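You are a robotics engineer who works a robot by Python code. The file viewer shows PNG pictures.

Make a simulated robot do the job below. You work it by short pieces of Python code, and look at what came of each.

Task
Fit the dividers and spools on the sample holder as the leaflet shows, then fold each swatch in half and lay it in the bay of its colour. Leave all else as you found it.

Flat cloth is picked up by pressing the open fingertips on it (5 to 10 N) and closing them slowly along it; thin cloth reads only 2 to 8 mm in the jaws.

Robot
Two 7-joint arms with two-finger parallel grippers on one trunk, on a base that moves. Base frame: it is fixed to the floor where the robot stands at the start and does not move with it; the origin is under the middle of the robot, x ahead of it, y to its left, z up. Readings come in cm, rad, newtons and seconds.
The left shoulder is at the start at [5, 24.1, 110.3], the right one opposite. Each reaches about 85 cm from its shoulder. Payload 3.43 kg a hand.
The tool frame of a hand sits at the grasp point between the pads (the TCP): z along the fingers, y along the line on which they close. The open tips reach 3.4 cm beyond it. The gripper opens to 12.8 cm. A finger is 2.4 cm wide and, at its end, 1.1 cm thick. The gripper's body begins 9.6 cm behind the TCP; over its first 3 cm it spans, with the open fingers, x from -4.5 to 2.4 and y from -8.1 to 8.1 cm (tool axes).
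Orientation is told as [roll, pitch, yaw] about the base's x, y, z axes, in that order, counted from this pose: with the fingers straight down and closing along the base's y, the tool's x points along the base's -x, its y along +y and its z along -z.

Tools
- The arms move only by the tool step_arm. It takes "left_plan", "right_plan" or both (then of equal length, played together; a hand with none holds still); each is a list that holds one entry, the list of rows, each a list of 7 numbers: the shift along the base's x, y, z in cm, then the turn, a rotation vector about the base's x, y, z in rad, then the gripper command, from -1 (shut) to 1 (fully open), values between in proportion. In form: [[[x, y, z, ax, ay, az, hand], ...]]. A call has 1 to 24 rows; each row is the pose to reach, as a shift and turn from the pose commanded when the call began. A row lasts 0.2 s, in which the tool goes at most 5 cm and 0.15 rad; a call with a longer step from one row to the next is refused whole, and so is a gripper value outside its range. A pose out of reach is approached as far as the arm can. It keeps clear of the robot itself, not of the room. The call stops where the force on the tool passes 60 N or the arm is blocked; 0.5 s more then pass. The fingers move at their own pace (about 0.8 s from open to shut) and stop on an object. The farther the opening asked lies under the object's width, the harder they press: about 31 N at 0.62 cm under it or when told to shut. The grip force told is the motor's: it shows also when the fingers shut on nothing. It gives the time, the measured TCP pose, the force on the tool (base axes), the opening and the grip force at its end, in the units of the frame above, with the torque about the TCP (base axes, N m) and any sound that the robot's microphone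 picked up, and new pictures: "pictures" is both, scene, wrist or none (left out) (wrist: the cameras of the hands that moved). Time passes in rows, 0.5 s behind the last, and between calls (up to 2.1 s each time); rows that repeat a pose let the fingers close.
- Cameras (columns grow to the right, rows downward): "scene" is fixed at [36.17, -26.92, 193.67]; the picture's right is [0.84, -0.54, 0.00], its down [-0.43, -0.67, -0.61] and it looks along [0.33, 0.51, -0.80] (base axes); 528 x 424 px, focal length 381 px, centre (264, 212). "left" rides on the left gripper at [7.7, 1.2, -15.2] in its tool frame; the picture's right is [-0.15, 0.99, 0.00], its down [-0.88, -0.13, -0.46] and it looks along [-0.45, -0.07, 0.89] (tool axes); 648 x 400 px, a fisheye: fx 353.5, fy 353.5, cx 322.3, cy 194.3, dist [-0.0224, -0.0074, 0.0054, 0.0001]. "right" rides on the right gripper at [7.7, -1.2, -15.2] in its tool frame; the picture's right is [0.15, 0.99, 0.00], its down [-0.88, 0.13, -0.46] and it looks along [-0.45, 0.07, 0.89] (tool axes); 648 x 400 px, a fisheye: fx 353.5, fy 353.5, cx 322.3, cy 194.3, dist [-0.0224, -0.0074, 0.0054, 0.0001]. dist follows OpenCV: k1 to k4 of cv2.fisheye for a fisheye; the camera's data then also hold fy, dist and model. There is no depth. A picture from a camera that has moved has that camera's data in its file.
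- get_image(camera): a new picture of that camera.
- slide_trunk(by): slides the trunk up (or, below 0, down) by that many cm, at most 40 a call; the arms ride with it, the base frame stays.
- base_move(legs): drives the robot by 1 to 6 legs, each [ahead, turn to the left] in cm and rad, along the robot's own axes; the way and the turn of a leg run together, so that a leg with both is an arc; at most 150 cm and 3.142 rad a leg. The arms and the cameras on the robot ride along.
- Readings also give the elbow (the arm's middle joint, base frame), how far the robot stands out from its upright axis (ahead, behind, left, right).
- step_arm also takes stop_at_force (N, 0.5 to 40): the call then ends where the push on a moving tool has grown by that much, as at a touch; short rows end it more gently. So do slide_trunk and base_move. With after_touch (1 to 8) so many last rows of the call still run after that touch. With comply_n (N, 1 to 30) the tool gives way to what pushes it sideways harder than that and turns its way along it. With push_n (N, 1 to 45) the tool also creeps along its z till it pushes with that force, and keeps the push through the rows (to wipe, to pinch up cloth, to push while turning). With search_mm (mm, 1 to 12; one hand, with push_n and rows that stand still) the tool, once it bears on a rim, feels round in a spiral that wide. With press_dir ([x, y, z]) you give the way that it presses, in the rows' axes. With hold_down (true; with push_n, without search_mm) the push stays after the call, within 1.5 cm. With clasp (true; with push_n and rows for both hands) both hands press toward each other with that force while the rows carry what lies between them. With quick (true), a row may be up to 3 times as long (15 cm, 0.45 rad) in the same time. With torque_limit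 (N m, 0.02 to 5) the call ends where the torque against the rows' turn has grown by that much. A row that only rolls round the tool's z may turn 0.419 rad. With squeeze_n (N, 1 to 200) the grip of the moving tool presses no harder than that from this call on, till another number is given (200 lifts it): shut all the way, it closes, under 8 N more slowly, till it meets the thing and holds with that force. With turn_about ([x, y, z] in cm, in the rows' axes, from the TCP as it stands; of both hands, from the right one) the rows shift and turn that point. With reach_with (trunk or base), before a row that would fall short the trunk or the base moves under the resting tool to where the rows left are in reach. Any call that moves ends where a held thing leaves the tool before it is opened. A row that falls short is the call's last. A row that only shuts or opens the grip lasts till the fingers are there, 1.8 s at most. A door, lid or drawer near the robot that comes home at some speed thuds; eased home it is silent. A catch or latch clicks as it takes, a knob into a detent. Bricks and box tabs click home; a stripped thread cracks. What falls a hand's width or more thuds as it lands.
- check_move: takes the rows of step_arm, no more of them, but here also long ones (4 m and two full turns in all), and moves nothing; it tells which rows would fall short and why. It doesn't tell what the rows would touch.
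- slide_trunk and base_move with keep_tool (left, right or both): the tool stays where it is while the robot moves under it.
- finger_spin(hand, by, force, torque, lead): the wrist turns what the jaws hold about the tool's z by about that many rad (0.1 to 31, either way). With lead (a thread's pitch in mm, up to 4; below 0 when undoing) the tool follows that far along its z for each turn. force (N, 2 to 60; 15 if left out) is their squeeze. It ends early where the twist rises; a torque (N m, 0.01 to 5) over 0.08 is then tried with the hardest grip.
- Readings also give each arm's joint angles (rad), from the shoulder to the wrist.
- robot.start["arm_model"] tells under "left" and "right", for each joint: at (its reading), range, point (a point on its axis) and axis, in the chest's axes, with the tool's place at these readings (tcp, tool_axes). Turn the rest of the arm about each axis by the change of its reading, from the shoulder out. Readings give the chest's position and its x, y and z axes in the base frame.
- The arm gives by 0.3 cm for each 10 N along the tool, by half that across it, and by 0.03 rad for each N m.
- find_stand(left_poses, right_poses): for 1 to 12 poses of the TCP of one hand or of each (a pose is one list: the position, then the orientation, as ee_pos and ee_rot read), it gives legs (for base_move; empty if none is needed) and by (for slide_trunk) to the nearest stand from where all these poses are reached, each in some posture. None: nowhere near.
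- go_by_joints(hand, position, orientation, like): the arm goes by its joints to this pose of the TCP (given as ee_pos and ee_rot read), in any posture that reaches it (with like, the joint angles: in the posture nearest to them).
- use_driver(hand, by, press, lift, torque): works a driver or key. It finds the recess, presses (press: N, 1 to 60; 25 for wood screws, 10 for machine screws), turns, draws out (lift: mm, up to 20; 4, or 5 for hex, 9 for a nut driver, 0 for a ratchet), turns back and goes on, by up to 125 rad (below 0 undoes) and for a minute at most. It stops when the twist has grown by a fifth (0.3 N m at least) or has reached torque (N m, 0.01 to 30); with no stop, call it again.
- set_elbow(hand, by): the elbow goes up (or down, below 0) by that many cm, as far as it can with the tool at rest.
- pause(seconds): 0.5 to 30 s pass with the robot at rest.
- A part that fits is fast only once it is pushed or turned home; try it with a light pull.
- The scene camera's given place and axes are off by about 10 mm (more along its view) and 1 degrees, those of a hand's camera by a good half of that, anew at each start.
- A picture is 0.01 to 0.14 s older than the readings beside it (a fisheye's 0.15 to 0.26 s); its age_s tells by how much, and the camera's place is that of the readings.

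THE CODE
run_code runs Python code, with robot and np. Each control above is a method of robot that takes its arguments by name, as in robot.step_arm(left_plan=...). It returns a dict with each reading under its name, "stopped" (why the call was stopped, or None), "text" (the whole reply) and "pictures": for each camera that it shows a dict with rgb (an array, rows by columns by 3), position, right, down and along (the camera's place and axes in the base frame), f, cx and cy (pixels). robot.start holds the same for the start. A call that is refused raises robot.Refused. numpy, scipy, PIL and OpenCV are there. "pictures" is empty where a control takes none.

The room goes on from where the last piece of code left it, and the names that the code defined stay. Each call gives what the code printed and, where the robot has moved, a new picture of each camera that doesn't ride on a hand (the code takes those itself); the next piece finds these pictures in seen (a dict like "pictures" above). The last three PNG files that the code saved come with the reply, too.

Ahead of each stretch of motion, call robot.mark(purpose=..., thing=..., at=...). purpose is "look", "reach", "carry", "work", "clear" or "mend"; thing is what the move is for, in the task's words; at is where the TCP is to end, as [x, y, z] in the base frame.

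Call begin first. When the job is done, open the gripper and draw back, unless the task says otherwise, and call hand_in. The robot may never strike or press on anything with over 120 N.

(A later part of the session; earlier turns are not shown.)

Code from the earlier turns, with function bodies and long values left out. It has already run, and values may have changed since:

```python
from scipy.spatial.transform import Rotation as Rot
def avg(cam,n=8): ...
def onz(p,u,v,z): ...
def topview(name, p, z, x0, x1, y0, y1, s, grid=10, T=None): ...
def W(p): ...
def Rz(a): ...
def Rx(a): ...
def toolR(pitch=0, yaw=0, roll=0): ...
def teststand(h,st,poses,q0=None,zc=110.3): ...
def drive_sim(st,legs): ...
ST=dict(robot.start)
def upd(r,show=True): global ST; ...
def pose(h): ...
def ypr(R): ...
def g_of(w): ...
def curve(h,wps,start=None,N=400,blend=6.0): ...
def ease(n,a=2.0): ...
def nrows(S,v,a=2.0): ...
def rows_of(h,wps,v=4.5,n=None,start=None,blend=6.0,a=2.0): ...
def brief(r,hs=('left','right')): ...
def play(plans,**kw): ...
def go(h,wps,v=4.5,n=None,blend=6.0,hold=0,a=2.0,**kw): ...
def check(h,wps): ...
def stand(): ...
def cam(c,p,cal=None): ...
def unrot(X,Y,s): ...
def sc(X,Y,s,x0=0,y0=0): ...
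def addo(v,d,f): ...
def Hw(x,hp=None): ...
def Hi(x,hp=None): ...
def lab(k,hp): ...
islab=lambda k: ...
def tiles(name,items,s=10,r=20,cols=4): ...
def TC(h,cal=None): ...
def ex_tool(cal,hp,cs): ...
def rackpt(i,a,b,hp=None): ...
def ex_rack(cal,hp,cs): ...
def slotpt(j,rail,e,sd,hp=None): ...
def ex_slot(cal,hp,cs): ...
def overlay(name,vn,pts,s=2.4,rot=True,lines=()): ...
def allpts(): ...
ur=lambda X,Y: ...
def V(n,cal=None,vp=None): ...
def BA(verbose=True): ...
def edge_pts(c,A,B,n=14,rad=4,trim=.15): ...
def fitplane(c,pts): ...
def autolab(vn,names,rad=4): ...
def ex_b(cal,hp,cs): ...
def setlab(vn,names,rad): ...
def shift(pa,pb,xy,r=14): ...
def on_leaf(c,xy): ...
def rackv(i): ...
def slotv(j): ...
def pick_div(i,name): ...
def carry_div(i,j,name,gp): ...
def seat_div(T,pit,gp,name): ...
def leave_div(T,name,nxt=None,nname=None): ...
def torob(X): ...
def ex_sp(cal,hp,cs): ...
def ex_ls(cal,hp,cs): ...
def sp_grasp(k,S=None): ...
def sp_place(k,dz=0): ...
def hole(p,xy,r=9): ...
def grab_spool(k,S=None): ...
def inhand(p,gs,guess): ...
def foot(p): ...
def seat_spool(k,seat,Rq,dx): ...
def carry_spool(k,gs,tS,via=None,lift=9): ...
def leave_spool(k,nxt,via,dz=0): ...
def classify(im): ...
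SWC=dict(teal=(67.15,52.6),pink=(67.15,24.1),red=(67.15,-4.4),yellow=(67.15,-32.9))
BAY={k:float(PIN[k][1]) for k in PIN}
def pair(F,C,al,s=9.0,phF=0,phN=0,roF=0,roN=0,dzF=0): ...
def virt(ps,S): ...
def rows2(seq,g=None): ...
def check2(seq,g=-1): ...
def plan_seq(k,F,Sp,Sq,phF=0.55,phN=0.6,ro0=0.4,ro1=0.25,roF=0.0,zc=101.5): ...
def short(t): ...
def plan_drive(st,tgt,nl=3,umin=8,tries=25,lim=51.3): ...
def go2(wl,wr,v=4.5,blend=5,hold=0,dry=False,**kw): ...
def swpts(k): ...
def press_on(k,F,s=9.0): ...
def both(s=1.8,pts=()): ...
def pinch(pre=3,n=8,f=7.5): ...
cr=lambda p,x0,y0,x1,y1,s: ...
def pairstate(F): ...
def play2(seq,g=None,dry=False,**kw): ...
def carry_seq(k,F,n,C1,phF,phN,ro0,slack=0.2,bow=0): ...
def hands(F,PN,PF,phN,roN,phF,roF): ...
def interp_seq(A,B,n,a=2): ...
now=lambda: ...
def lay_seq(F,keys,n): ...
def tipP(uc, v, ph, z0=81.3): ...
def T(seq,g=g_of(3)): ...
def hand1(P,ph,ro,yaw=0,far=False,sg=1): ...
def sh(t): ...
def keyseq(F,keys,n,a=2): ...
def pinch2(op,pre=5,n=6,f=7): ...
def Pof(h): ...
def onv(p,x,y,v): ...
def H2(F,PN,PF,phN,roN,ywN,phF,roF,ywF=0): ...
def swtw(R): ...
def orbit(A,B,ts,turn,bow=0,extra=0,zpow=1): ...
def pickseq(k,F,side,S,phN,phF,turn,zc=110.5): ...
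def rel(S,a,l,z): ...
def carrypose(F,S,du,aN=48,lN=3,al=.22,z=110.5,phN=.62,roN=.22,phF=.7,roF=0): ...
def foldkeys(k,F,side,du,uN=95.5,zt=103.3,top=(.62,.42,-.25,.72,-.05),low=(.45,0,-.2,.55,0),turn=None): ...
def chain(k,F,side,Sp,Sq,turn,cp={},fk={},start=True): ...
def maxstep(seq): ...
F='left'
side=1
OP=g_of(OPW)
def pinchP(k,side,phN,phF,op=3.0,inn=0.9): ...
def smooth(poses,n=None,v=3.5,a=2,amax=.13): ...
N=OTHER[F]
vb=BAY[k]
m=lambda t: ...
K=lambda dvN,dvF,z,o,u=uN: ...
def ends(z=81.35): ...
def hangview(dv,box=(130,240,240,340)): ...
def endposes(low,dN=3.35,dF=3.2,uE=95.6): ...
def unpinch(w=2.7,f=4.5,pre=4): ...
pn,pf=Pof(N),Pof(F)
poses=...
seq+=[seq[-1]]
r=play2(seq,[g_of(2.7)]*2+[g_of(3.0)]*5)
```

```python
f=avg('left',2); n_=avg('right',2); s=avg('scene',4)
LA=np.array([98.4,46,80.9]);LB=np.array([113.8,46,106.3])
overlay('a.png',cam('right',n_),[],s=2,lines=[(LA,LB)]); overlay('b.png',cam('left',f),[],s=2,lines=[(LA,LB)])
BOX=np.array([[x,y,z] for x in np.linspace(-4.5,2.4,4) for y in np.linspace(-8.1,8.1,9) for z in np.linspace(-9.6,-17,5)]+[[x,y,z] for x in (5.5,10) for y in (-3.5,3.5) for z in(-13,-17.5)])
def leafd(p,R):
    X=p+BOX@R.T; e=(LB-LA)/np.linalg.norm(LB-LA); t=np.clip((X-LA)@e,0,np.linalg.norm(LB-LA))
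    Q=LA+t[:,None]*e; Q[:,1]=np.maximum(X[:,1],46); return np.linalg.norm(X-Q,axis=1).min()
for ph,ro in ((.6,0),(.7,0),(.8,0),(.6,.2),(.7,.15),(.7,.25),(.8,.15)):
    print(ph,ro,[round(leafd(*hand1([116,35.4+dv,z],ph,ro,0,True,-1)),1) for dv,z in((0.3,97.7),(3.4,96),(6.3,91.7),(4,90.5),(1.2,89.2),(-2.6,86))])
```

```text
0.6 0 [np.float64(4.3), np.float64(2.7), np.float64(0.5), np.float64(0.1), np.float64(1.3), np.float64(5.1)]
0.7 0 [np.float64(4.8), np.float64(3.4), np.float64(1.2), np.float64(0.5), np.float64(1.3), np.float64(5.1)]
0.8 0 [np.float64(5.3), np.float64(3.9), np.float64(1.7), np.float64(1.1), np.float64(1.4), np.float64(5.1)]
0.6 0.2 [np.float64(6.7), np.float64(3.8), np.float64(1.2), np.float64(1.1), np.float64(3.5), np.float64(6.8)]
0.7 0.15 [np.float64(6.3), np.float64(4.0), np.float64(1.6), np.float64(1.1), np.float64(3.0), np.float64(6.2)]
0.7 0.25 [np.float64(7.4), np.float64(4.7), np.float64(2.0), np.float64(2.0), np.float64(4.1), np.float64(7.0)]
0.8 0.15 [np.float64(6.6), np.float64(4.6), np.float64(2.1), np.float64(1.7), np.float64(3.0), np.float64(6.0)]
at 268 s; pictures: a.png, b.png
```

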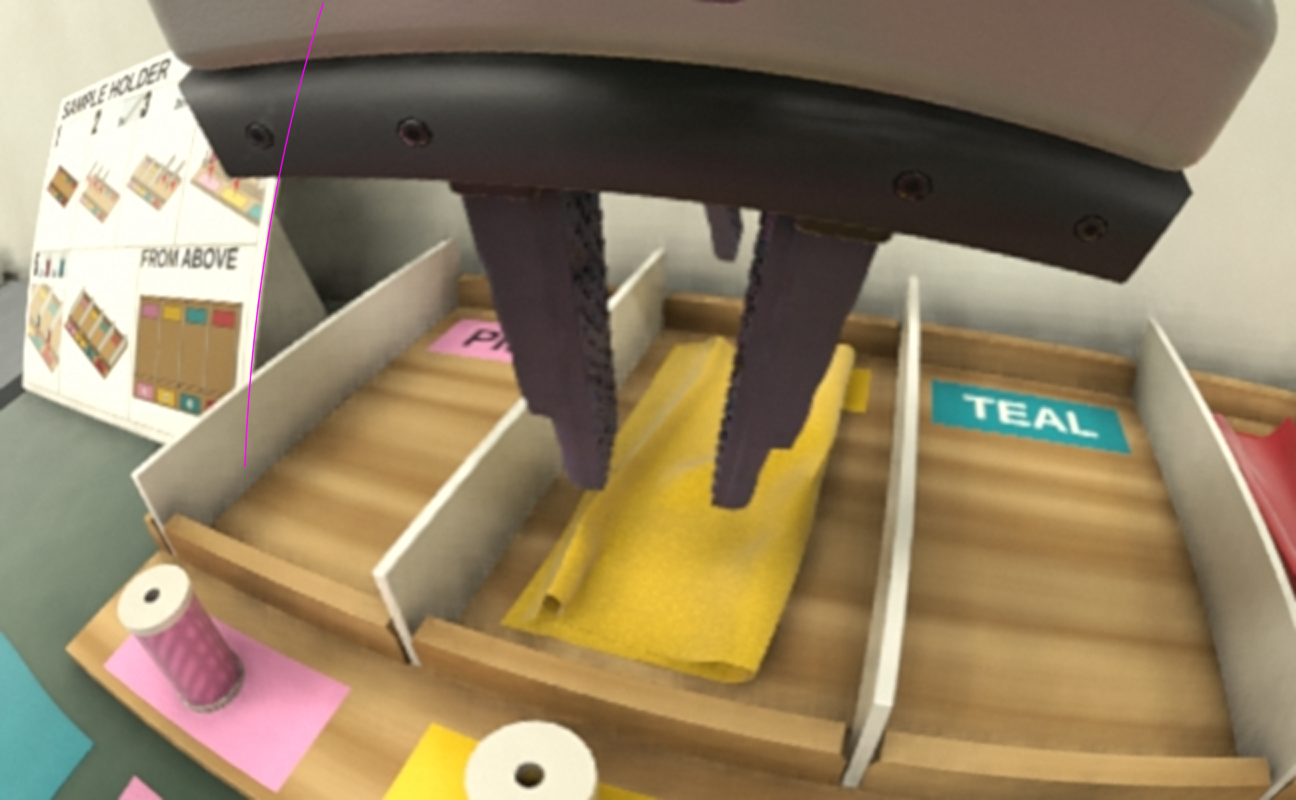

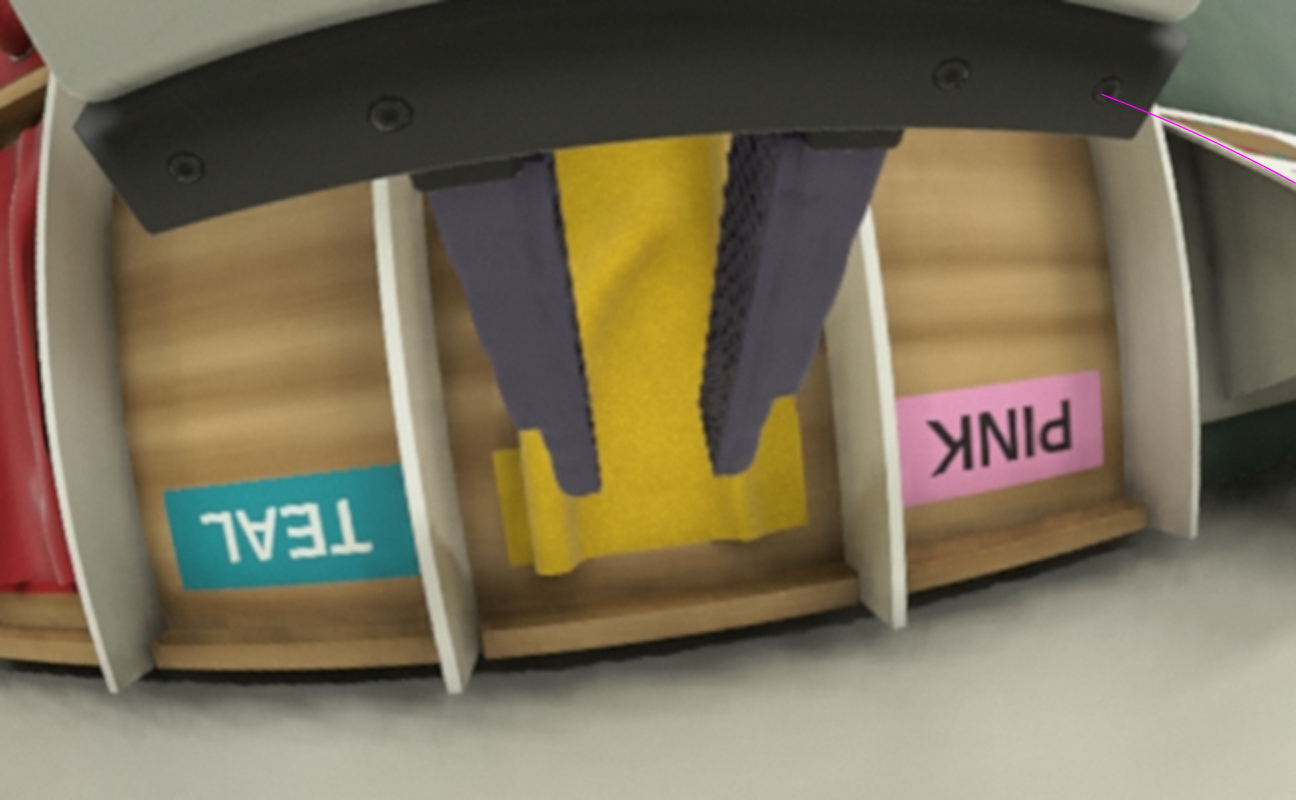

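```python
def K2(k,F,side,du,dvN,dvF,z,o,u=95.5):
    """o: phN,roN,ywN,phF,roF,twF"""
    vb=BAY[k]; ps=H2(F,[u,vb+side*dvN,z],[u+np.sqrt(du**2-(dvF-dvN)**2),vb+side*dvF,z],*o[:5])
    p,R=ps[F]; ps[F]=(p,R@Rz(o[5])); return ps
for tw in (-.25,.25): print(tw,leafd(*K2('pink','left',-1,20.4,-5.2,-5.2,92.8,(.55,.3,-.2,.8,.12,tw))['left']))
def pinkkeys(tw,topF=.85):
    return [(4.5,4.5,107.2,(.6,.15,-.15,topF,0,0),94.3),(6.2,6.2,105,(.58,.12,-.15,topF,0,0),95.3),(0,0,100.3,(.58,.25,-.2,.8,0,tw*.4),95.3),(-5.2,-5.2,92.8,(.58,.35,-.2,.8,.1,tw),95.3),(-.8,-.8,89.6,(.55,.2,-.15,.72,.1,tw*.8),95.4),(2.8,2.8,86.2,(.5,.08,-.08,.64,.04,tw*.3),95.5),(3.9,3.9,84.6,(.48,.02,-.04,.6,0,0),95.5),(3.4,3.4,83.15,(.47,0,0,.58,0,0),95.5)]
def chain2(k,F,side,Sp,Sq,keys,turn=0,cp={},pp=(.45,.55)):
    PN,PF=pinchP(k,side,*pp); du=PF[0]-PN[0]
    hv=virt(H2(F,PN+[0,0,3],PF+[0,0,3],pp[0],0,0,pp[1],0),Sp)
    seq=orbit(now(),hv,np.linspace(0,1,8)[1:],turn,bow=3,extra=2,zpow=2) if turn else interp_seq(now(),hv,3)
    seq.append(virt(H2(F,PN,PF,pp[0],0,0,pp[1],0),Sp))
    mid=virt(H2(F,PN+[1,-side*4,17],PF+[1,-side*4,17],.52,.08,0,.6,0),Sp); seq.append(mid)
    c=virt(carrypose(F,Sp,du,**cp),Sp); seq+=interp_seq(mid,c,2)
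    ps=[virt(K2(k,F,side,du,*x),Sq) for x in keys]
    return seq+interp_seq(c,ps[0],2)[:1]+ps
tw=-.25 if leafd(*K2('pink','left',-1,20.4,-5.2,-5.2,92.8,(.55,.3,-.2,.8,.12,-.25))['left'])>leafd(*K2('pink','left',-1,20.4,-5.2,-5.2,92.8,(.55,.3,-.2,.8,.12,.25))['left']) else .25
print([round(leafd(*K2('pink','left',-1,20.4,*x)['left']),1) for x in pinkkeys(tw)])
for Sq in [(36.3,22,-.1),(36.3,24,-.1),(36.3,26,-.1),(36.3,24,-.14),(36.5,22,-.05)]:
    q=chain2('pink','left',-1,(15,15,-.1),Sq,pinkkeys(tw)); print(Sq,len(q),sh(T(q)))
for Sp in [(15,17,-.3),(12,17,-.2),(20,13,-.2),(20,13,-.35),(24,11,-.2),(10,18,0),(16,19,.2),(18,14.5,-.4)]:
    q=chain2('pink','left',-1,Sp,(36.3,24,-.1),pinkkeys(tw))[:7]; print(Sp,sh(T(q)))
```

```text
-0.25 3.0853956559076514
0.25 2.339072001397554
[np.float64(13.8), np.float64(13.0), np.float64(7.0), np.float64(3.2), np.float64(2.7), np.float64(5.6), np.float64(6.4), np.float64(5.9)]
(36.3, 22, -0.1) 16 left: row 10 (row 10: meets the other arm; short by 1.7 cm and 0.0 rad; the | right: row 9, 10 (row 9: meets the other arm; short by 1.3 cm and 0.0 rad; 
(36.3, 24, -0.1) 16 left: row 10 (row 10: meets the other arm; short by 2.3 cm and 0.0 rad; the | right: row 9, 10 (row 9: meets the other arm; short by 0.6 cm and 0.0 rad; 
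(36.3, 26, -0.1) 16 left: row 10 (row 10: meets the other arm; short by 2.3 cm and 0.0 rad; the | right: row 9, 10 (row 9: meets the other arm; short by 0.5 cm and 0.0 rad; 
(36.3, 24, -0.14) 16 ok
(36.5, 22, -0.05) 16 left: row 10 (row 10: meets the other arm; short by 1.8 cm and 0.0 rad; the | right: row 9 (row 9: meets the other arm; short by 1.5 cm and 0.0 rad; anot
(15, 17, -0.3) ok
(12, 17, -0.2) ok
(20, 13, -0.2) ok
(20, 13, -0.35) ok
(24, 11, -0.2) right: row 5, 6, 7 (row 5: meets the robot's body; short by 12.1 cm and 0.0
(10, 18, 0) ok
(16, 19, 0.2) ok
(18, 14.5, -0.4) ok
at 268 s; pictures: scene
```

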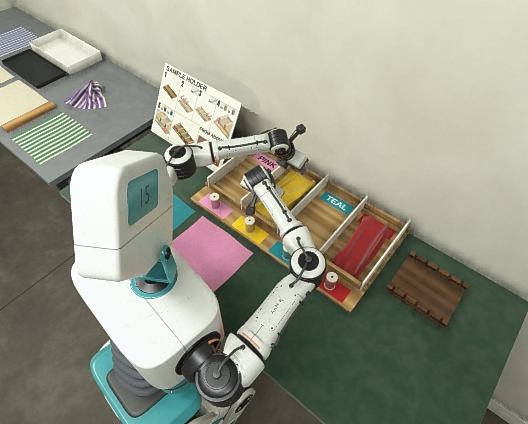

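```python
def pinkkeys(tw,topF=.82):
    return [(4.5,4.5,107.2,(.64,.3,-.2,topF,0,0),94.3),(5.4,6.2,105,(.62,.28,-.2,topF,0,0),95.3),(-.4,0,100.3,(.6,.3,-.2,.8,0,tw*.4),95.3),(-5.2,-5.2,92.8,(.58,.35,-.2,.8,.1,tw),95.3),(-.8,-.8,89.6,(.55,.2,-.15,.72,.1,tw*.8),95.4),(2.8,2.8,86.2,(.5,.08,-.08,.64,.04,tw*.3),95.5),(3.9,3.9,84.6,(.48,.02,-.04,.6,0,0),95.5),(3.4,3.4,83.15,(.47,0,0,.58,0,0),95.5)]
for Sq in [(36.3,22,-.1),(36.3,23,-.12),(36.3,24,-.1),(36.3,22,-.14)]:
    q=chain2('pink','left',-1,(14,16,-.25),Sq,pinkkeys(tw)); print(Sq,len(q),sh(T(q)))
Sq=(36.3,22.5,-.115)
plan_drive(stand(),Sq,4,tries=15)
for S in [(14,16,-.25),(12,16,-.1),(12,15,0.1),(15,15,-.3),(16,15.5,.3)]:
    print(S,sh(T(chain2('pink','left',-1,S,Sq,pinkkeys(tw))[:7]))); plan_drive(stand(),S,3,tries=8); plan_drive(S,Sq,3,tries=8)
```

```text
(36.3, 22, -0.1) 16 ok
(36.3, 23, -0.12) 16 ok
(36.3, 24, -0.1) 16 ok
(36.3, 22, -0.14) 16 right: row 16 (row 16: meets the robot's body; short by 1.7 cm and 0.052 ra
cost 4.8 [[-6.98, -0.67], [-20.22, 0.09], [0.95, 0.55], [20.43, 0.03]] [[30.11, 11.93, -0.78], [15.19, 25.56, -0.7], [16.04, 25.17, -0.15], [36.3, 22.5, -0.12]]
(14, 16, -0.25) ok
cost 1.6 [[-5.65, -0.21], [-9.42, -0.06], [-8.35, 0.13]] [[30.78, 10.18, -0.32], [21.94, 13.42, -0.38], [14.0, 16.0, -0.25]]
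cost 3.1 [[-1.46, 0.51], [18.54, 0.11], [6.24, -0.48]] [[12.55, 15.99, 0.26], [30.17, 21.72, 0.37], [36.3, 22.5, -0.12]]
(12, 16, -0.1) ok
cost 1.9 [[-7.19, -0.24], [-11.39, 0.01], [-6.79, 0.25]] [[29.31, 10.61, -0.35], [18.61, 14.5, -0.35], [12.0, 16.0, -0.1]]
cost 2.8 [[4.57, 0.44], [16.92, -0.01], [3.87, -0.44]] [[16.5, 16.54, 0.34], [32.48, 22.09, 0.33], [36.3, 22.5, -0.11]]
(12, 15, 0.1) ok
cost 2.1 [[-9.71, -0.23], [-12.41, 0.11], [-3.01, 0.34]] [[26.86, 11.18, -0.35], [14.99, 14.79, -0.24], [12.0, 15.0, 0.1]]
cost 2.5 [[9.66, 0.31], [14.39, -0.12], [1.5, -0.4]] [[21.31, 17.44, 0.41], [34.81, 22.37, 0.29], [36.3, 22.5, -0.11]]
(15, 15, -0.3) ok
cost 1.4 [[-5.95, -0.15], [-7.95, -0.07], [-8.27, 0.03]] [[30.45, 10.08, -0.27], [22.86, 12.43, -0.33], [15.0, 15.0, -0.3]]
cost 3.4 [[-4.55, 0.54], [19.79, 0.16], [7.22, -0.52]] [[10.51, 15.12, 0.24], [29.24, 21.46, 0.41], [36.3, 22.5, -0.12]]
(16, 15.5, 0.3) left: row 3, 4 (row 3: meets the robot's body; short by 0.5 cm and 0.0 rad;
cost 2.6 [[-12.93, -0.25], [-12.82, 0.26], [4.71, 0.41]] [[23.76, 12.03, -0.37], [11.34, 15.06, -0.11], [16.0, 15.5, 0.3]]
cost 2.0 [[11.56, 0.11], [9.86, -0.19], [0.08, -0.33]] [[26.85, 19.5, 0.41], [36.22, 22.5, 0.21], [36.3, 22.5, -0.11]]
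at 268 s; pictures: scene
```

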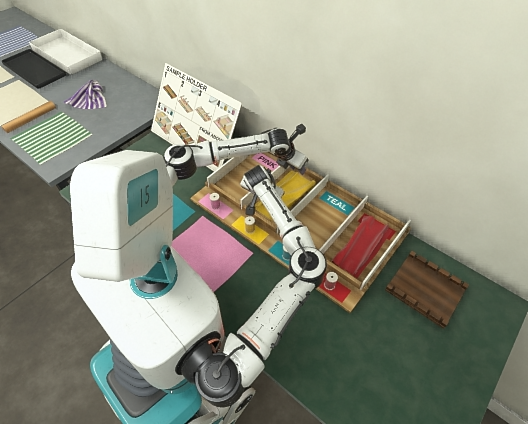

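```python
k='pink'; side=-1; vb=BAY[k]; Sp=(12,16,-.1); Sq=(36.3,23,-.11); CP=dict(lN=-1,al=.08,roN=.25)
print(sh(T(chain2(k,F,side,Sp,Sq,pinkkeys(tw),cp=CP))))
legs=plan_drive(stand(),Sp,3,tries=10)
PN,PF=pinchP(k,side,.45,.55)
robot.mark(purpose='reach',thing='pink swatch',at=[float(v) for v in W(PF+[-1.25,0,2])])
r=upd(robot.base_move(legs=legs),False); print(stand()); brief(r)
hv=H2(F,PN+[0,0,3.5],PF+[0,0,3.5],.45,0,0,.55,0)
A=now(); mid=interp_seq(A,hv,2,a=1)[0]
for h in mid: mid[h]=(mid[h][0]+[0,0,1.5],mid[h][1])
seq=smooth([A,mid,hv],v=3.8); print(maxstep(seq),[s_[F][0].round(1).tolist() for s_ in seq])
r=play2(seq+[seq[-1]],OP)
def cornerviews():
    cu,cv=SWC[k]; ve=cv+side*12.5; v0,v1=sorted((ve+side*4,ve-side*8)); v0=round(v0); v1=v0+12
    topview('a.png',cam(F,avg(F,2)),80.15,70,84,v0,v1,50,grid=1)
    topview('b.png',cam(N,avg(N,2)),80.15,50,64,v0,v1,50,grid=1)
if r: cornerviews()
```

```text
ok
cost 1.9 [[-7.19, -0.24], [-11.39, 0.01], [-6.79, 0.25]] [[29.31, 10.61, -0.35], [18.61, 14.5, -0.35], [12.0, 16.0, -0.1]]
(np.float64(11.851318212138914), np.float64(16.016468294684206), -0.10099999999999998)
left t=270.9 pos [86.69 26.27 93.7 ] ypr [-3.121, -0.541, 0.002] F [-0.52  2.36 -1.6 ] T [-0.31 -0.04 -0.11] w 2.97 gf 0.0 
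   q [ 1.66  0.28 -1.59  0.86  1.27 -1.22 -2.39] elbow [ 49.96  43.23 112.1 ] chest z 109.54
right t=270.9 pos [68.41 24.9  93.74] ypr [0.153, 0.485, 0.134] F [ 1.43 -0.44 -0.7 ] T [ 0.1  -0.15 -0.19] w 2.97 gf 0.1 
   q [ 1.66 -0.08 -1.53  1.22  1.29 -1.27  1.06] elbow [ 45.35  -7.06 112.4 ] chest z 109.54
  > stops so far: 1
(np.float64(3.27), 0.046) [[85.8, 25.3, 93.6], [83.9, 23.2, 93.1], [81.9, 20.9, 92.2], [80.0, 18.7, 91.2], [78.1, 16.6, 89.6], [76.5, 14.8, 88.0], [75.8, 14.0, 87.1]]
8 ok
left t=273.3 pos [75.8  14.   87.13] ypr [-3.137, -0.548, 0.003] F [ 0.28  3.26 -0.9 ] T [-0.44 -0.05 -0.17] w 2.97 gf 0.1 
   q [ 1.6   0.2  -1.68  1.29  1.1  -1.29 -1.86] elbow [ 50.17  40.86 110.  ] chest z 109.47
right t=273.3 pos [55.52 13.92 87.17] ypr [-0.001, 0.449, 0.002] F [ 1.36 -0.   -0.9 ] T [-0.01  0.09 -0.11] w 2.97 gf 0.0 
   q [ 1.64  0.21 -1.67  1.93  1.16 -1.5   1.66] elbow [ 44.55 -16.03 111.4 ] chest z 109.47
  > left joints allow a turn about the tool's z of: [1.222, -5.411]
  > right joints allow a turn about the tool's z of: [1.745, -4.712]
  > stops so far: 1
at 273 s; pictures: scene, a.png, b.png
```

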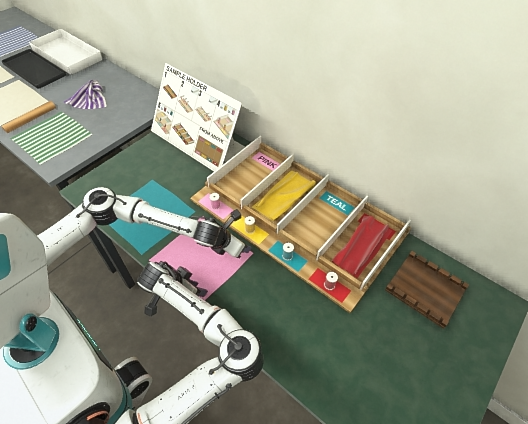

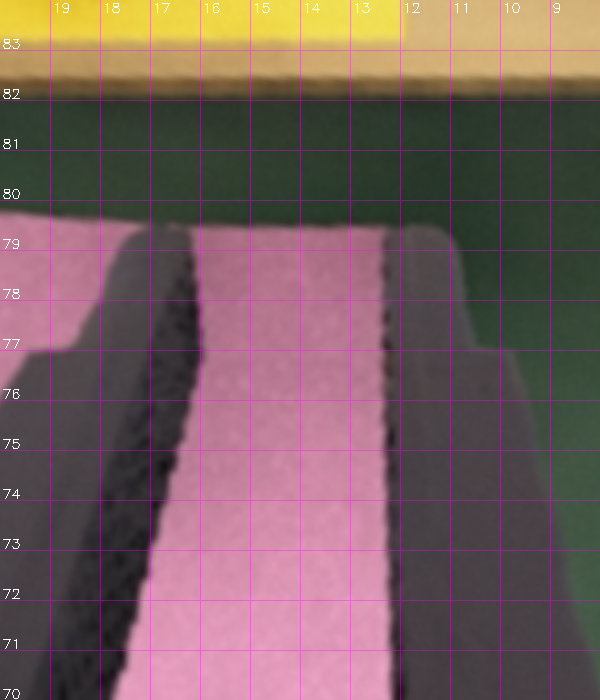

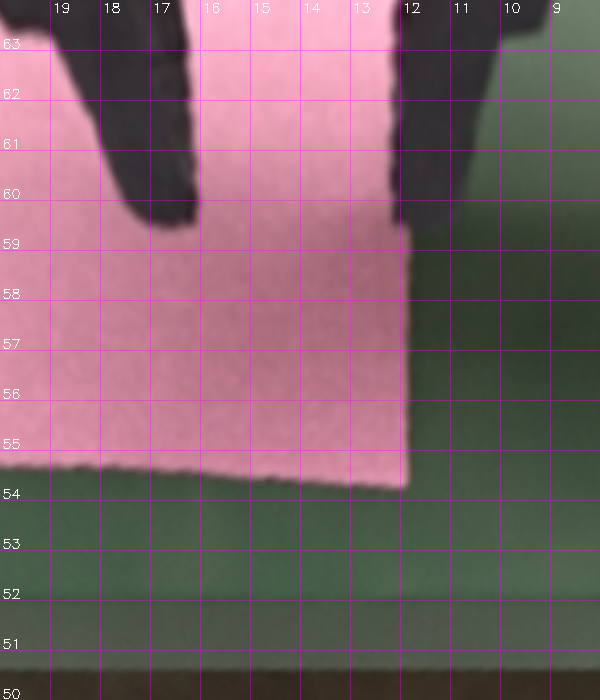

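```python
s=avg('scene',10); cs=cam('scene',s)
topview('a.png',cs,80.15,50,84,6,20,28,grid=1)
topview('b.png',V('S0'),80.15,50,84,6,20,28,grid=1)
topview('c.png',cam(N,avg(N,3)),80.15,50,84,6,20,28,grid=1);
```

```text
at 273 s; pictures: a.png, b.png, c.png
```

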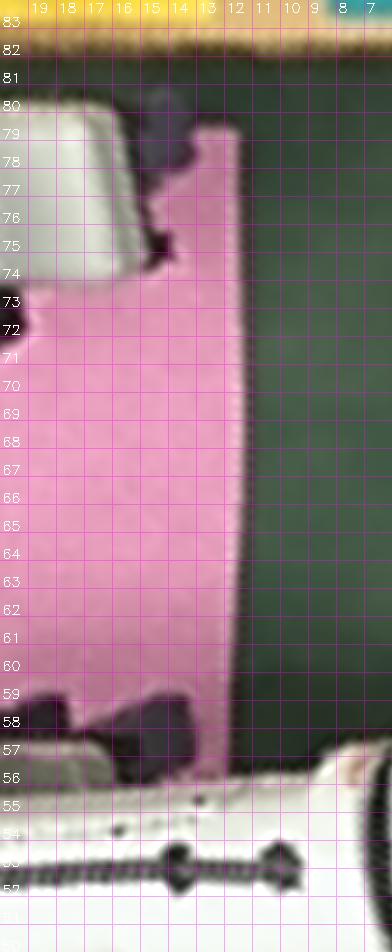

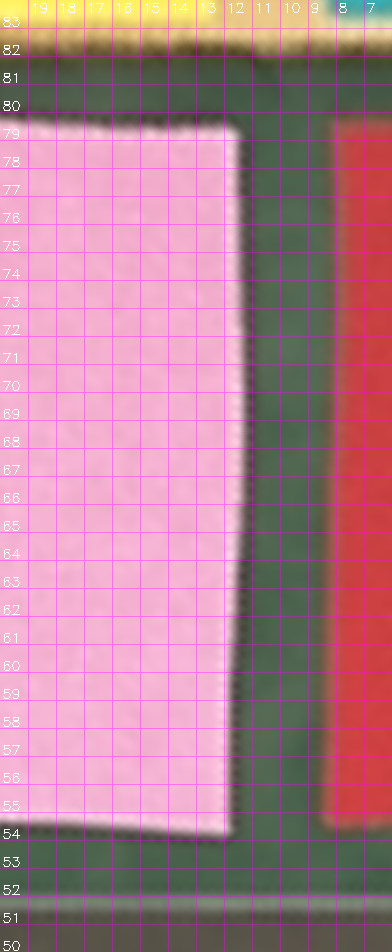

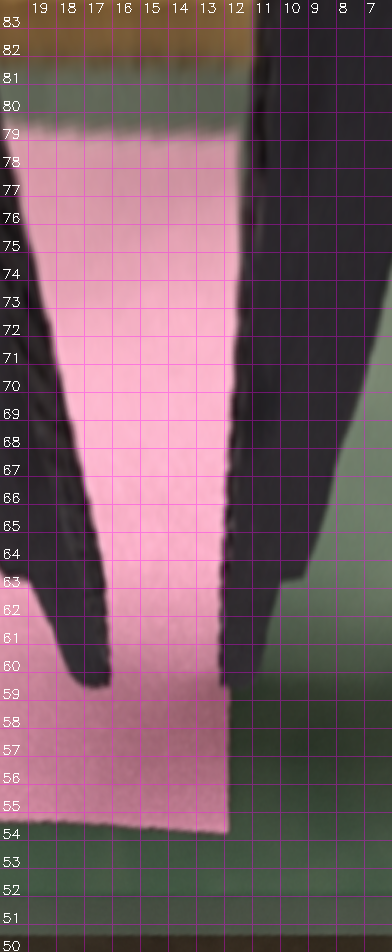

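```python
PN=tipP(55.7,14.4,.45,80.1); PF=tipP(76.35,14.05,.55,80.1)
B=H2(F,PN+[0,0,.2],PF+[0,0,.2],.45,0,0,.55,0)
r=play2(interp_seq(now(),B,3),OP,squeeze_n=200)
robot.mark(purpose='work',thing='pinch up two corners of the pink swatch',at=[float(v) for v in W(B[F][0]-[0,0,.2])])
r=pinch2(OP,pre=5,n=5)
a,b=both()
```

```text
3 ok
left t=274.4 pos [75.66 14.03 83.86] ypr [3.1342, -0.555, -0.004] F [-0.4   2.43  0.7 ] T [-0.44  0.23 -0.12] w 2.97 gf 0.2 
   q [ 1.54  0.2  -1.71  1.29  1.04 -1.24 -1.83] elbow [ 50.14  40.77 108.3 ] chest z 109.47
right t=274.4 pos [55.33 14.44 83.89] ypr [-0.001, 0.449, -0.0] F [ 1.63  0.54 -0.1 ] T [0.13 0.07 0.01] w 2.97 gf 0.1 
   q [ 1.58  0.19 -1.72  1.91  1.08 -1.47  1.68] elbow [ 44.76 -15.36 109.5 ] chest z 109.47
  > left joints allow a turn about the tool's z of: [1.222, -5.411]
  > right joints allow a turn about the tool's z of: [1.92, -4.887]
  > stops so far: 1
left t=277.6 pos [75.6  13.86 83.64] ypr [3.1352, -0.564, 0.005] F [-1.6   0.92  7.7 ] T [-0.39  0.16 -0.23] w 0.0 gf 23.2 
   q [ 1.53  0.2  -1.71  1.29  1.03 -1.23 -1.82] elbow [ 50.14  40.77 108.1 ] chest z 109.48
right t=277.6 pos [55.32 14.45 83.7 ] ypr [-0.003, 0.461, 0.002] F [ 0.97 -0.93  6.9 ] T [-0.19 -0.01  0.13] w 0.18 gf 30.7 
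   q [ 1.57  0.19 -1.73  1.91  1.06 -1.47  1.69] elbow [ 44.79 -15.26 109.2 ] chest z 109.48
  > left_mean force: [-1.15, 1.26, 6.16]
  > right_mean force: [1.66, -0.1, 6.29]
  > left joints allow a turn about the tool's z of: [1.222, -5.411]
  > right joints allow a turn about the tool's z of: [1.92, -4.887]
  > stops so far: 1
at 278 s; pictures: scene, a.png, b.png
```

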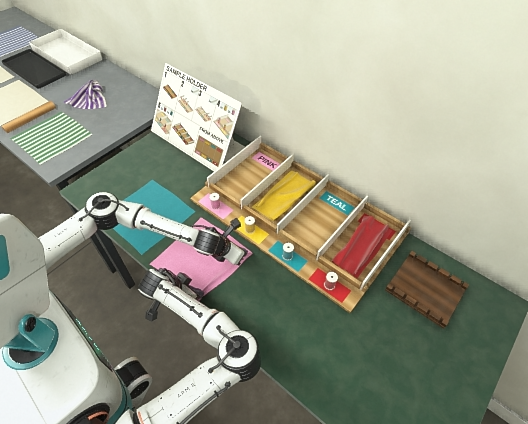

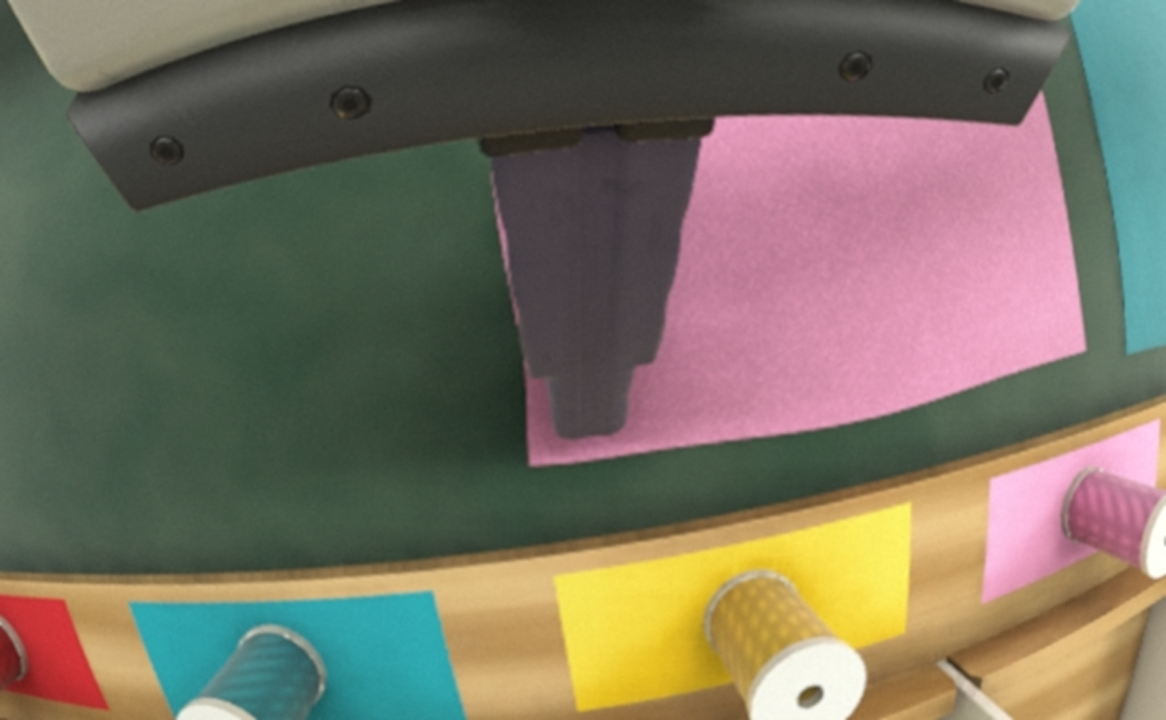

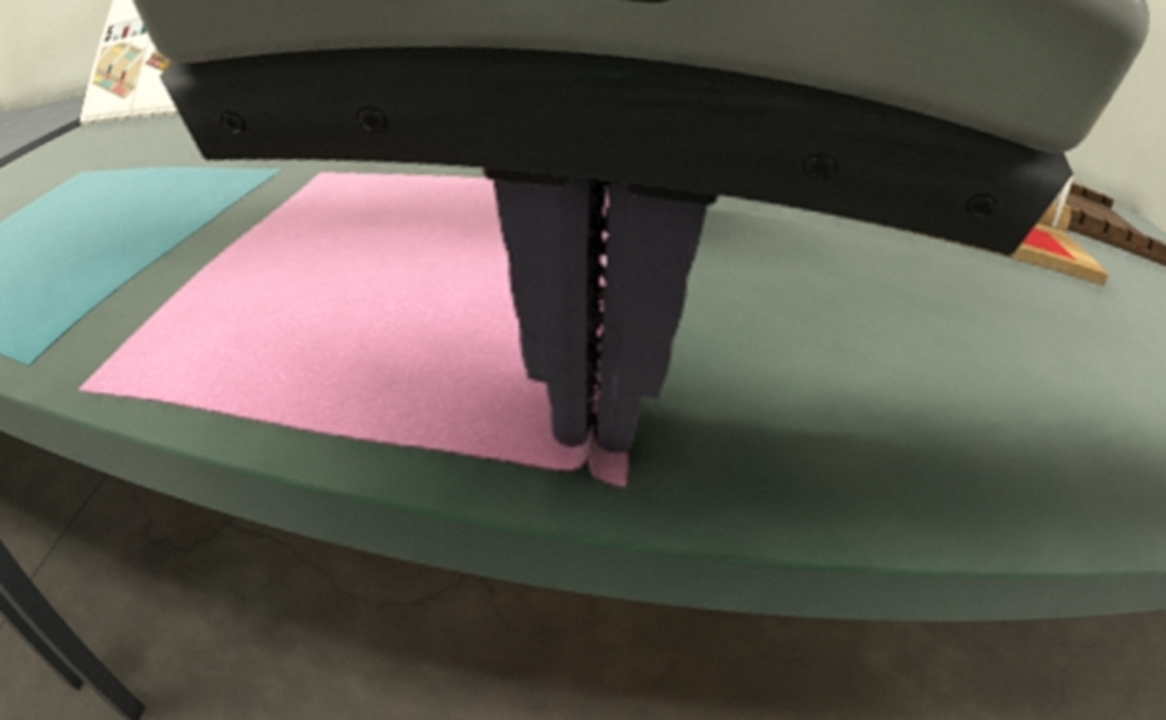

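```python
f=avg(F,3); cf=cam(F,f)
print([onz(cf,*unrot(x,y,1.8),80.15).round(2) for x,y in((529,466),(526,380),(494,170),(700,443))])
topview('a.png',cf,80.15,70,84,8,20,50,grid=1)
OP2=g_of(3.5)
p,R=pose(F)
robot.mark(purpose='mend',thing='pink swatch: pinch the far corner again',at=[float(v) for v in W(p)])
r=play({F:[[0,0,.8,0,0,0,-1.0],[0,0,1.2,0,0,0,OP2],[0,0,1.2,0,0,0,OP2]]})
topview('b.png',cam(F,avg(F,3)),80.15,70,84,8,20,50,grid=1);
```

```text
[array([79.34, 11.71, 80.15]), array([76.55, 12.03, 80.15]), array([69.72, 11.9 , 80.15]), array([79.44, 17.4 , 80.15])]
left t=279.5 pos [75.6  14.03 84.34] ypr [3.1322, -0.559, -0.004] F [ 0.19  2.98 -0.7 ] T [-0.42  0.15 -0.17] w 3.5 gf 0.1 
   q [ 1.55  0.2  -1.71  1.29  1.04 -1.25 -1.84] elbow [ 50.17  40.86 108.5 ] chest z 109.47
  > left joints allow a turn about the tool's z of: [1.222, -5.411]
  > stops so far: 1
at 279 s; pictures: scene, a.png, b.png
```

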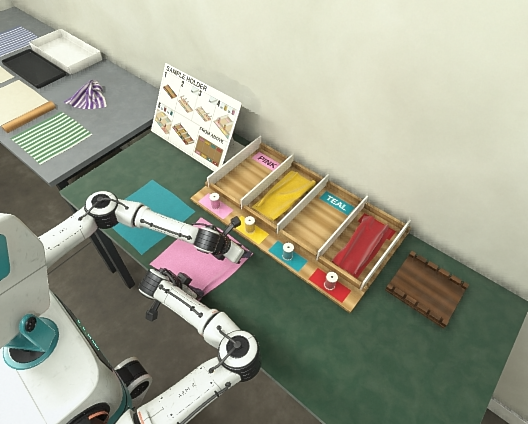

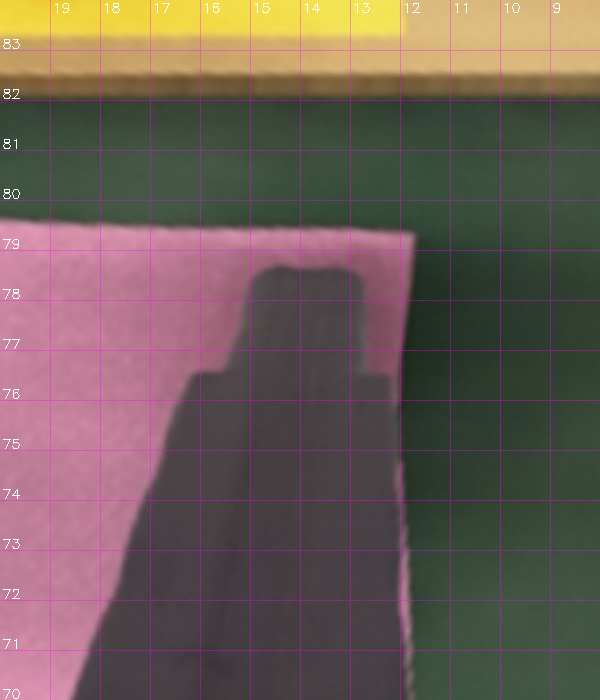

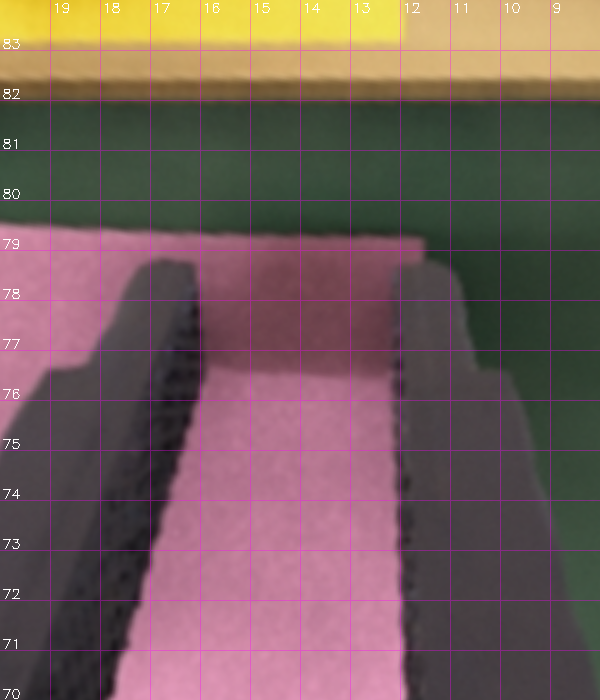

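```python
PF=tipP(76.2,14.15,.55,80.1); tgt=H2(F,PN,PF+[0,0,.15],.45,0,0,.55,0)[F]
p,R=pose(F)
r=play({F:[[*map(float,W(tgt[0]-p)),*map(float,W(Rot.from_matrix(tgt[1]@R.T).as_rotvec())),OP2]]})
gs=[OP2]*6+list(np.linspace(OP2,-1,9)[1:])+[-1.0]
r=play({F:[[0,0,0,0,0,0,float(g)] for g in gs]},push_n=8.5,press_dir=[0,0,-1])
a,b=both()
```

```text
left t=280.0 pos [75.46 14.19 83.77] ypr [-3.134, -0.545, 0.002] F [0.07 2.91 0.2 ] T [-0.39  0.07 -0.23] w 3.5 gf 0.1 
   q [ 1.54  0.2  -1.7   1.28  1.05 -1.25 -1.83] elbow [ 50.17  40.86 108.2 ] chest z 109.48
  > left joints allow a turn about the tool's z of: [1.222, -5.411]
  > stops so far: 1
STOPPED: stopped in row 13 (left hand): the held thing left the tool; the commanded pose is now the measured one
left t=284.6 pos [75.61 14.   83.66] ypr [-3.132, -0.557, 0.007] F [0.63 3.05 1.  ] T [-0.47  0.28 -0.17] w 0.48 gf 0.0 
   q [ 1.53  0.2  -1.7   1.29  1.03 -1.24 -1.82] elbow [ 50.17  40.86 108.  ] chest z 109.45
  > left_mean force: [-1.62, 1.9, 7.8]
  > right_mean force: [1.04, -1.14, 7.43]
  > left joints allow a turn about the tool's z of: [1.222, -5.236]
  > stops so far: 1
  > stopped in row 13 (left hand): the held thing left the tool; the commanded pose is now the measured one
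at 285 s; pictures: scene, a.png, b.png
```

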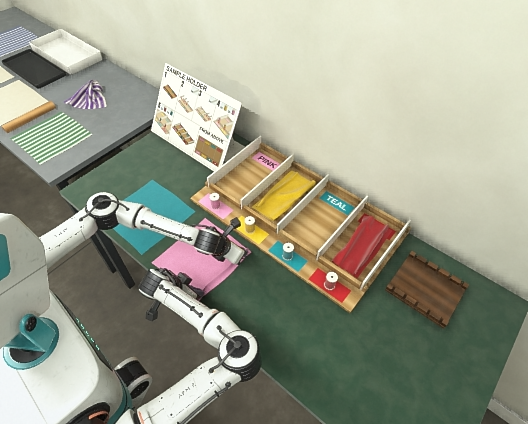

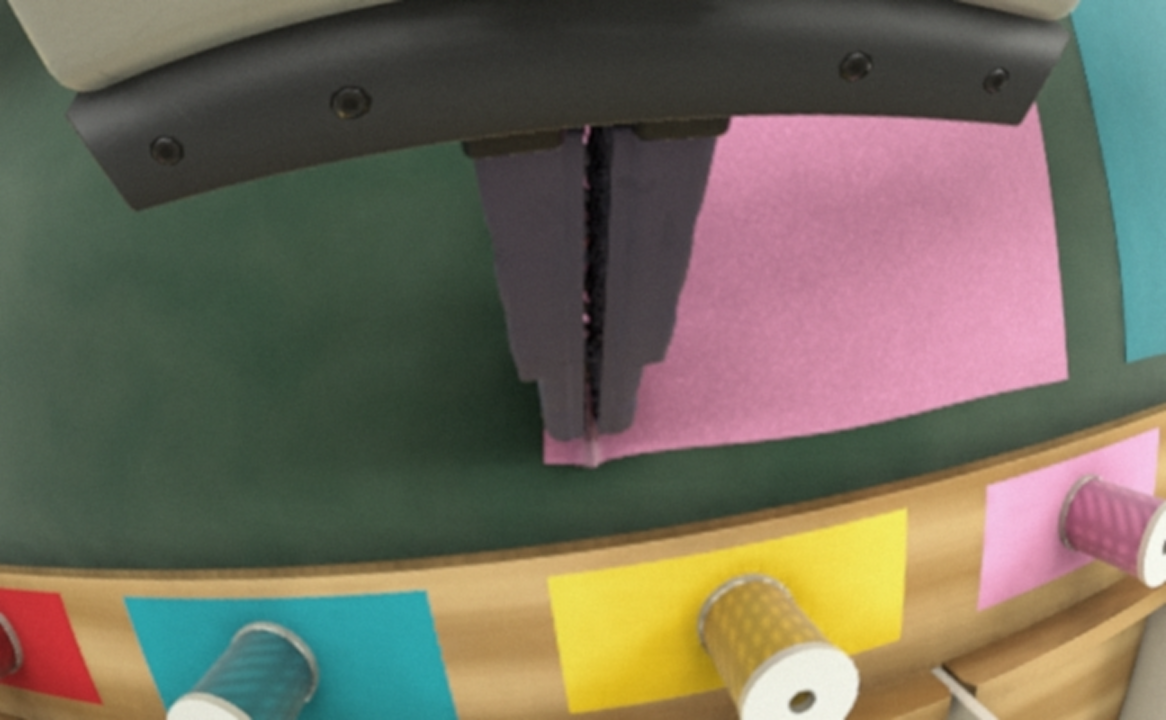

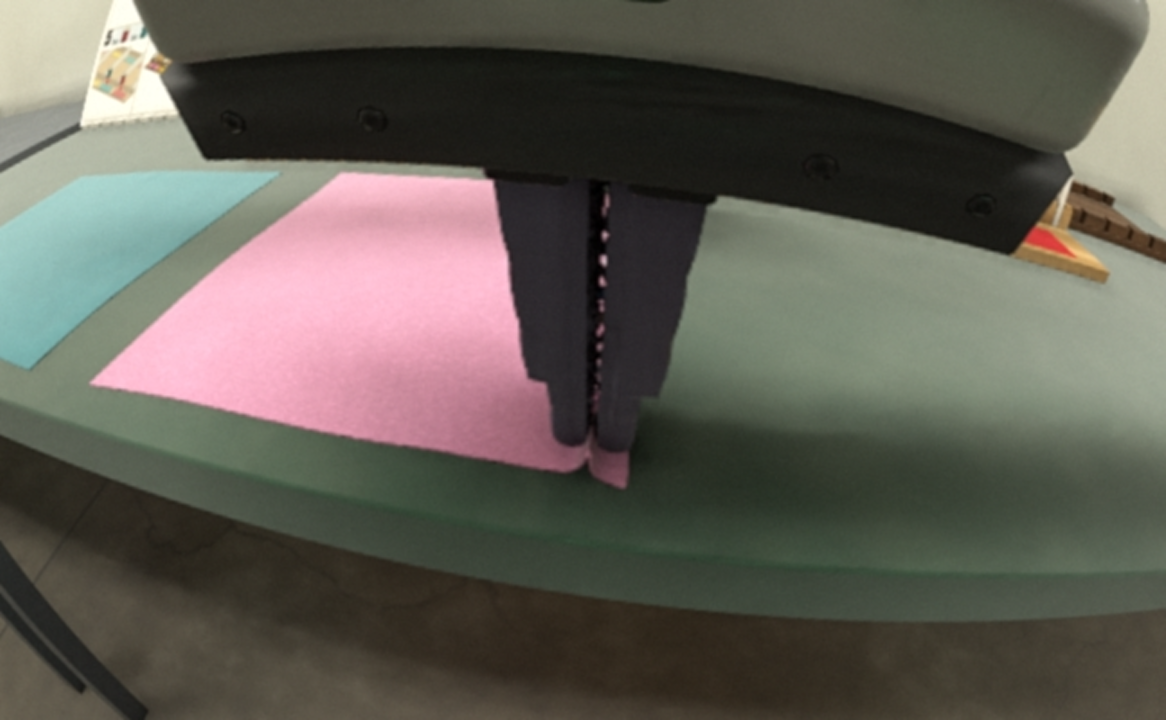

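```python
r=play({F:[[0,0,0,0,0,0,-1.0]]*3},push_n=6,press_dir=[0,0,-1])
print(ST['left_gripper_width'],ST['right_gripper_width'])
f=avg(F,2); overlay('a.png',cam(F,f),[],s=1.8)
print(onz(cam(F,f),*unrot(544,463,1.8),80.15))
```

```text
left t=285.8 pos [75.58 13.98 83.64] ypr [-3.132, -0.56, 0.009] F [0.63 3.37 6.  ] T [-0.44  0.25 -0.03] w 0.2 gf 24.5 
   q [ 1.53  0.2  -1.7   1.29  1.02 -1.24 -1.81] elbow [ 50.17  40.86 108.  ] chest z 109.48
  > left_mean force: [-0.51, 3.4, 5.86]
  > right_mean force: [2.29, 0.7, 0.81]
  > left joints allow a turn about the tool's z of: [1.222, -5.236]
  > stops so far: 1
0.2 0.18
[79.3  12.36 80.15]
at 286 s; pictures: scene, a.png
```

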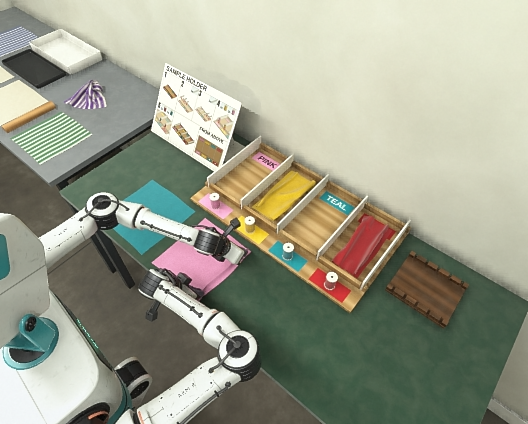

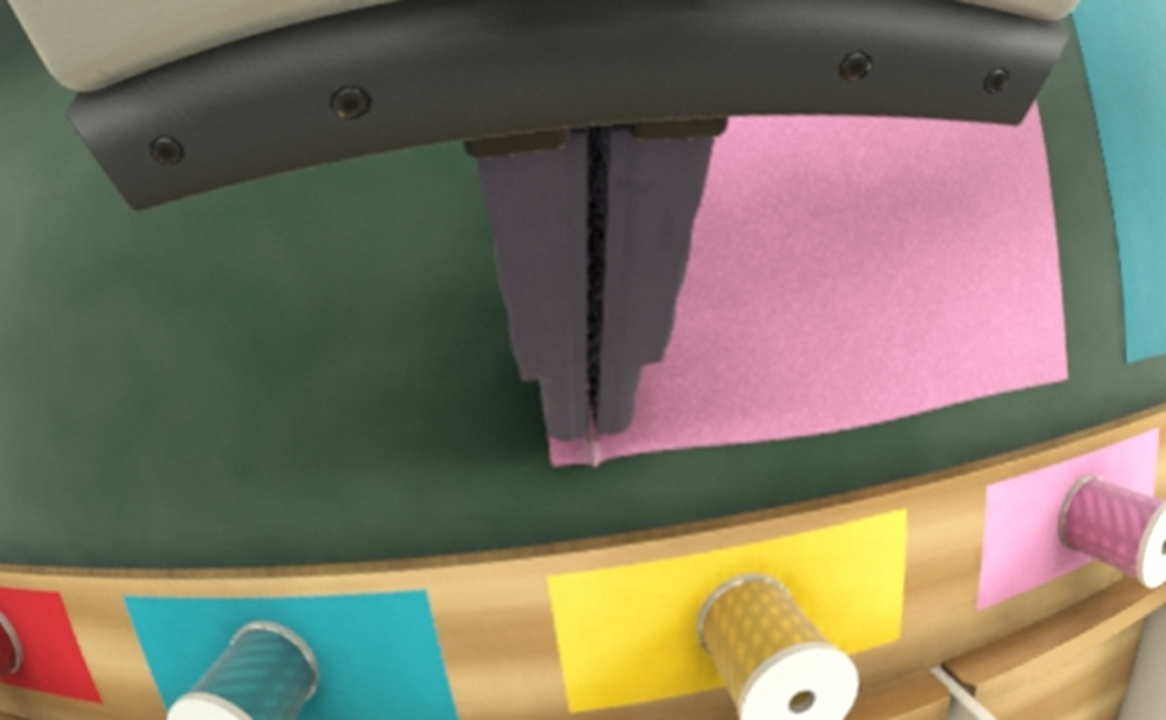

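```python
n_=avg(N,2)
print('free corners',onz(cam(F,f),*unrot(1067,379,1.8),80.15),onz(cam(N,n_),*unrot(91,383,1.8),80.15),'near corner',onz(cam(N,n_),*unrot(627,488,1.8),80.15))
pn,pf=Pof(N),Pof(F); du=np.linalg.norm((pf-pn)[:2])-0.1; print(pn,pf,du)
mid=H2(F,pn+[1,-side*3,17],pf+[1,-side*3,17],.52,.1,0,.6,0)
c=carrypose(F,stand(),du,**CP)
seq=smooth([now(),mid,c],v=3.5); print(maxstep(seq))
robot.mark(purpose='carry',thing='pink swatch',at=[float(v) for v in W(c[F][0])])
r=play2(seq+[seq[-1]],-1)
a,b=both()
legs=plan_drive(stand(),Sq,3,tries=12)
def drivepts(legs,rels):
    o=[];s=np.array(stand())
    for a_,t in legs:
        for f_ in np.linspace(.1,1,10):
            S=drive_sim(s,[(a_*f_,t*f_)]); o+=[rel(S,*x) for x in rels]
        s=S
    return np.array(o)
X=drivepts(legs,[(71,0.8,z) for z in (88.5,95,102,110)])
e=(LB-LA)/np.linalg.norm(LB-LA); t=np.clip((X-LA)@e,0,np.linalg.norm(LB-LA)); Q=LA+t[:,None]*e; Q[:,1]=np.maximum(X[:,1],46); print('leaflet clearance',np.linalg.norm(X-Q,axis=1).min())
```

```text
free corners [79.53 34.99 80.15] [54.36 35.28 80.15] near corner [54.26 13.17 80.15]
[56.44 14.47 81.56] [76.86 13.97 81.61] 20.32620521090373
(np.float64(3.45), 0.046)
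12 ok
left t=288.5 pos [ 78.2    9.85 111.96] ypr [3.1182, -0.695, -0.002] F [ 1.03  3.66 -0.3 ] T [-0.54  0.21 -0.36] w 0.2 gf 25.5 
   q [ 1.95 -0.02 -1.48  0.89  1.23 -1.49 -2.17] elbow [ 47.56  34.13 120.9 ] chest z 109.42
right t=288.5 pos [ 58.09   9.74 112.3 ] ypr [-0.196, 0.599, 0.3] F [ 0.52 -0.69 -1.6 ] T [ 0.04 -0.41 -0.07] w 0.18 gf 30.6 
   q [ 1.91  0.43 -1.22  1.88  1.44 -1.62  1.47] elbow [ 40.32 -22.25 119.8 ] chest z 109.42
  > left joints allow a turn about the tool's z of: [0.873, -5.411]
  > right joints allow a turn about the tool's z of: [1.571, -4.363]
  > stops so far: 1
cost 2.8 [[4.4, 0.45], [17.39, -0.01], [3.87, -0.46]] [[16.16, 16.58, 0.35], [32.49, 22.55, 0.35], [36.3, 23.0, -0.11]]
leaflet clearance 2.6782259041803864
at 289 s; pictures: scene, a.png, b.png
```

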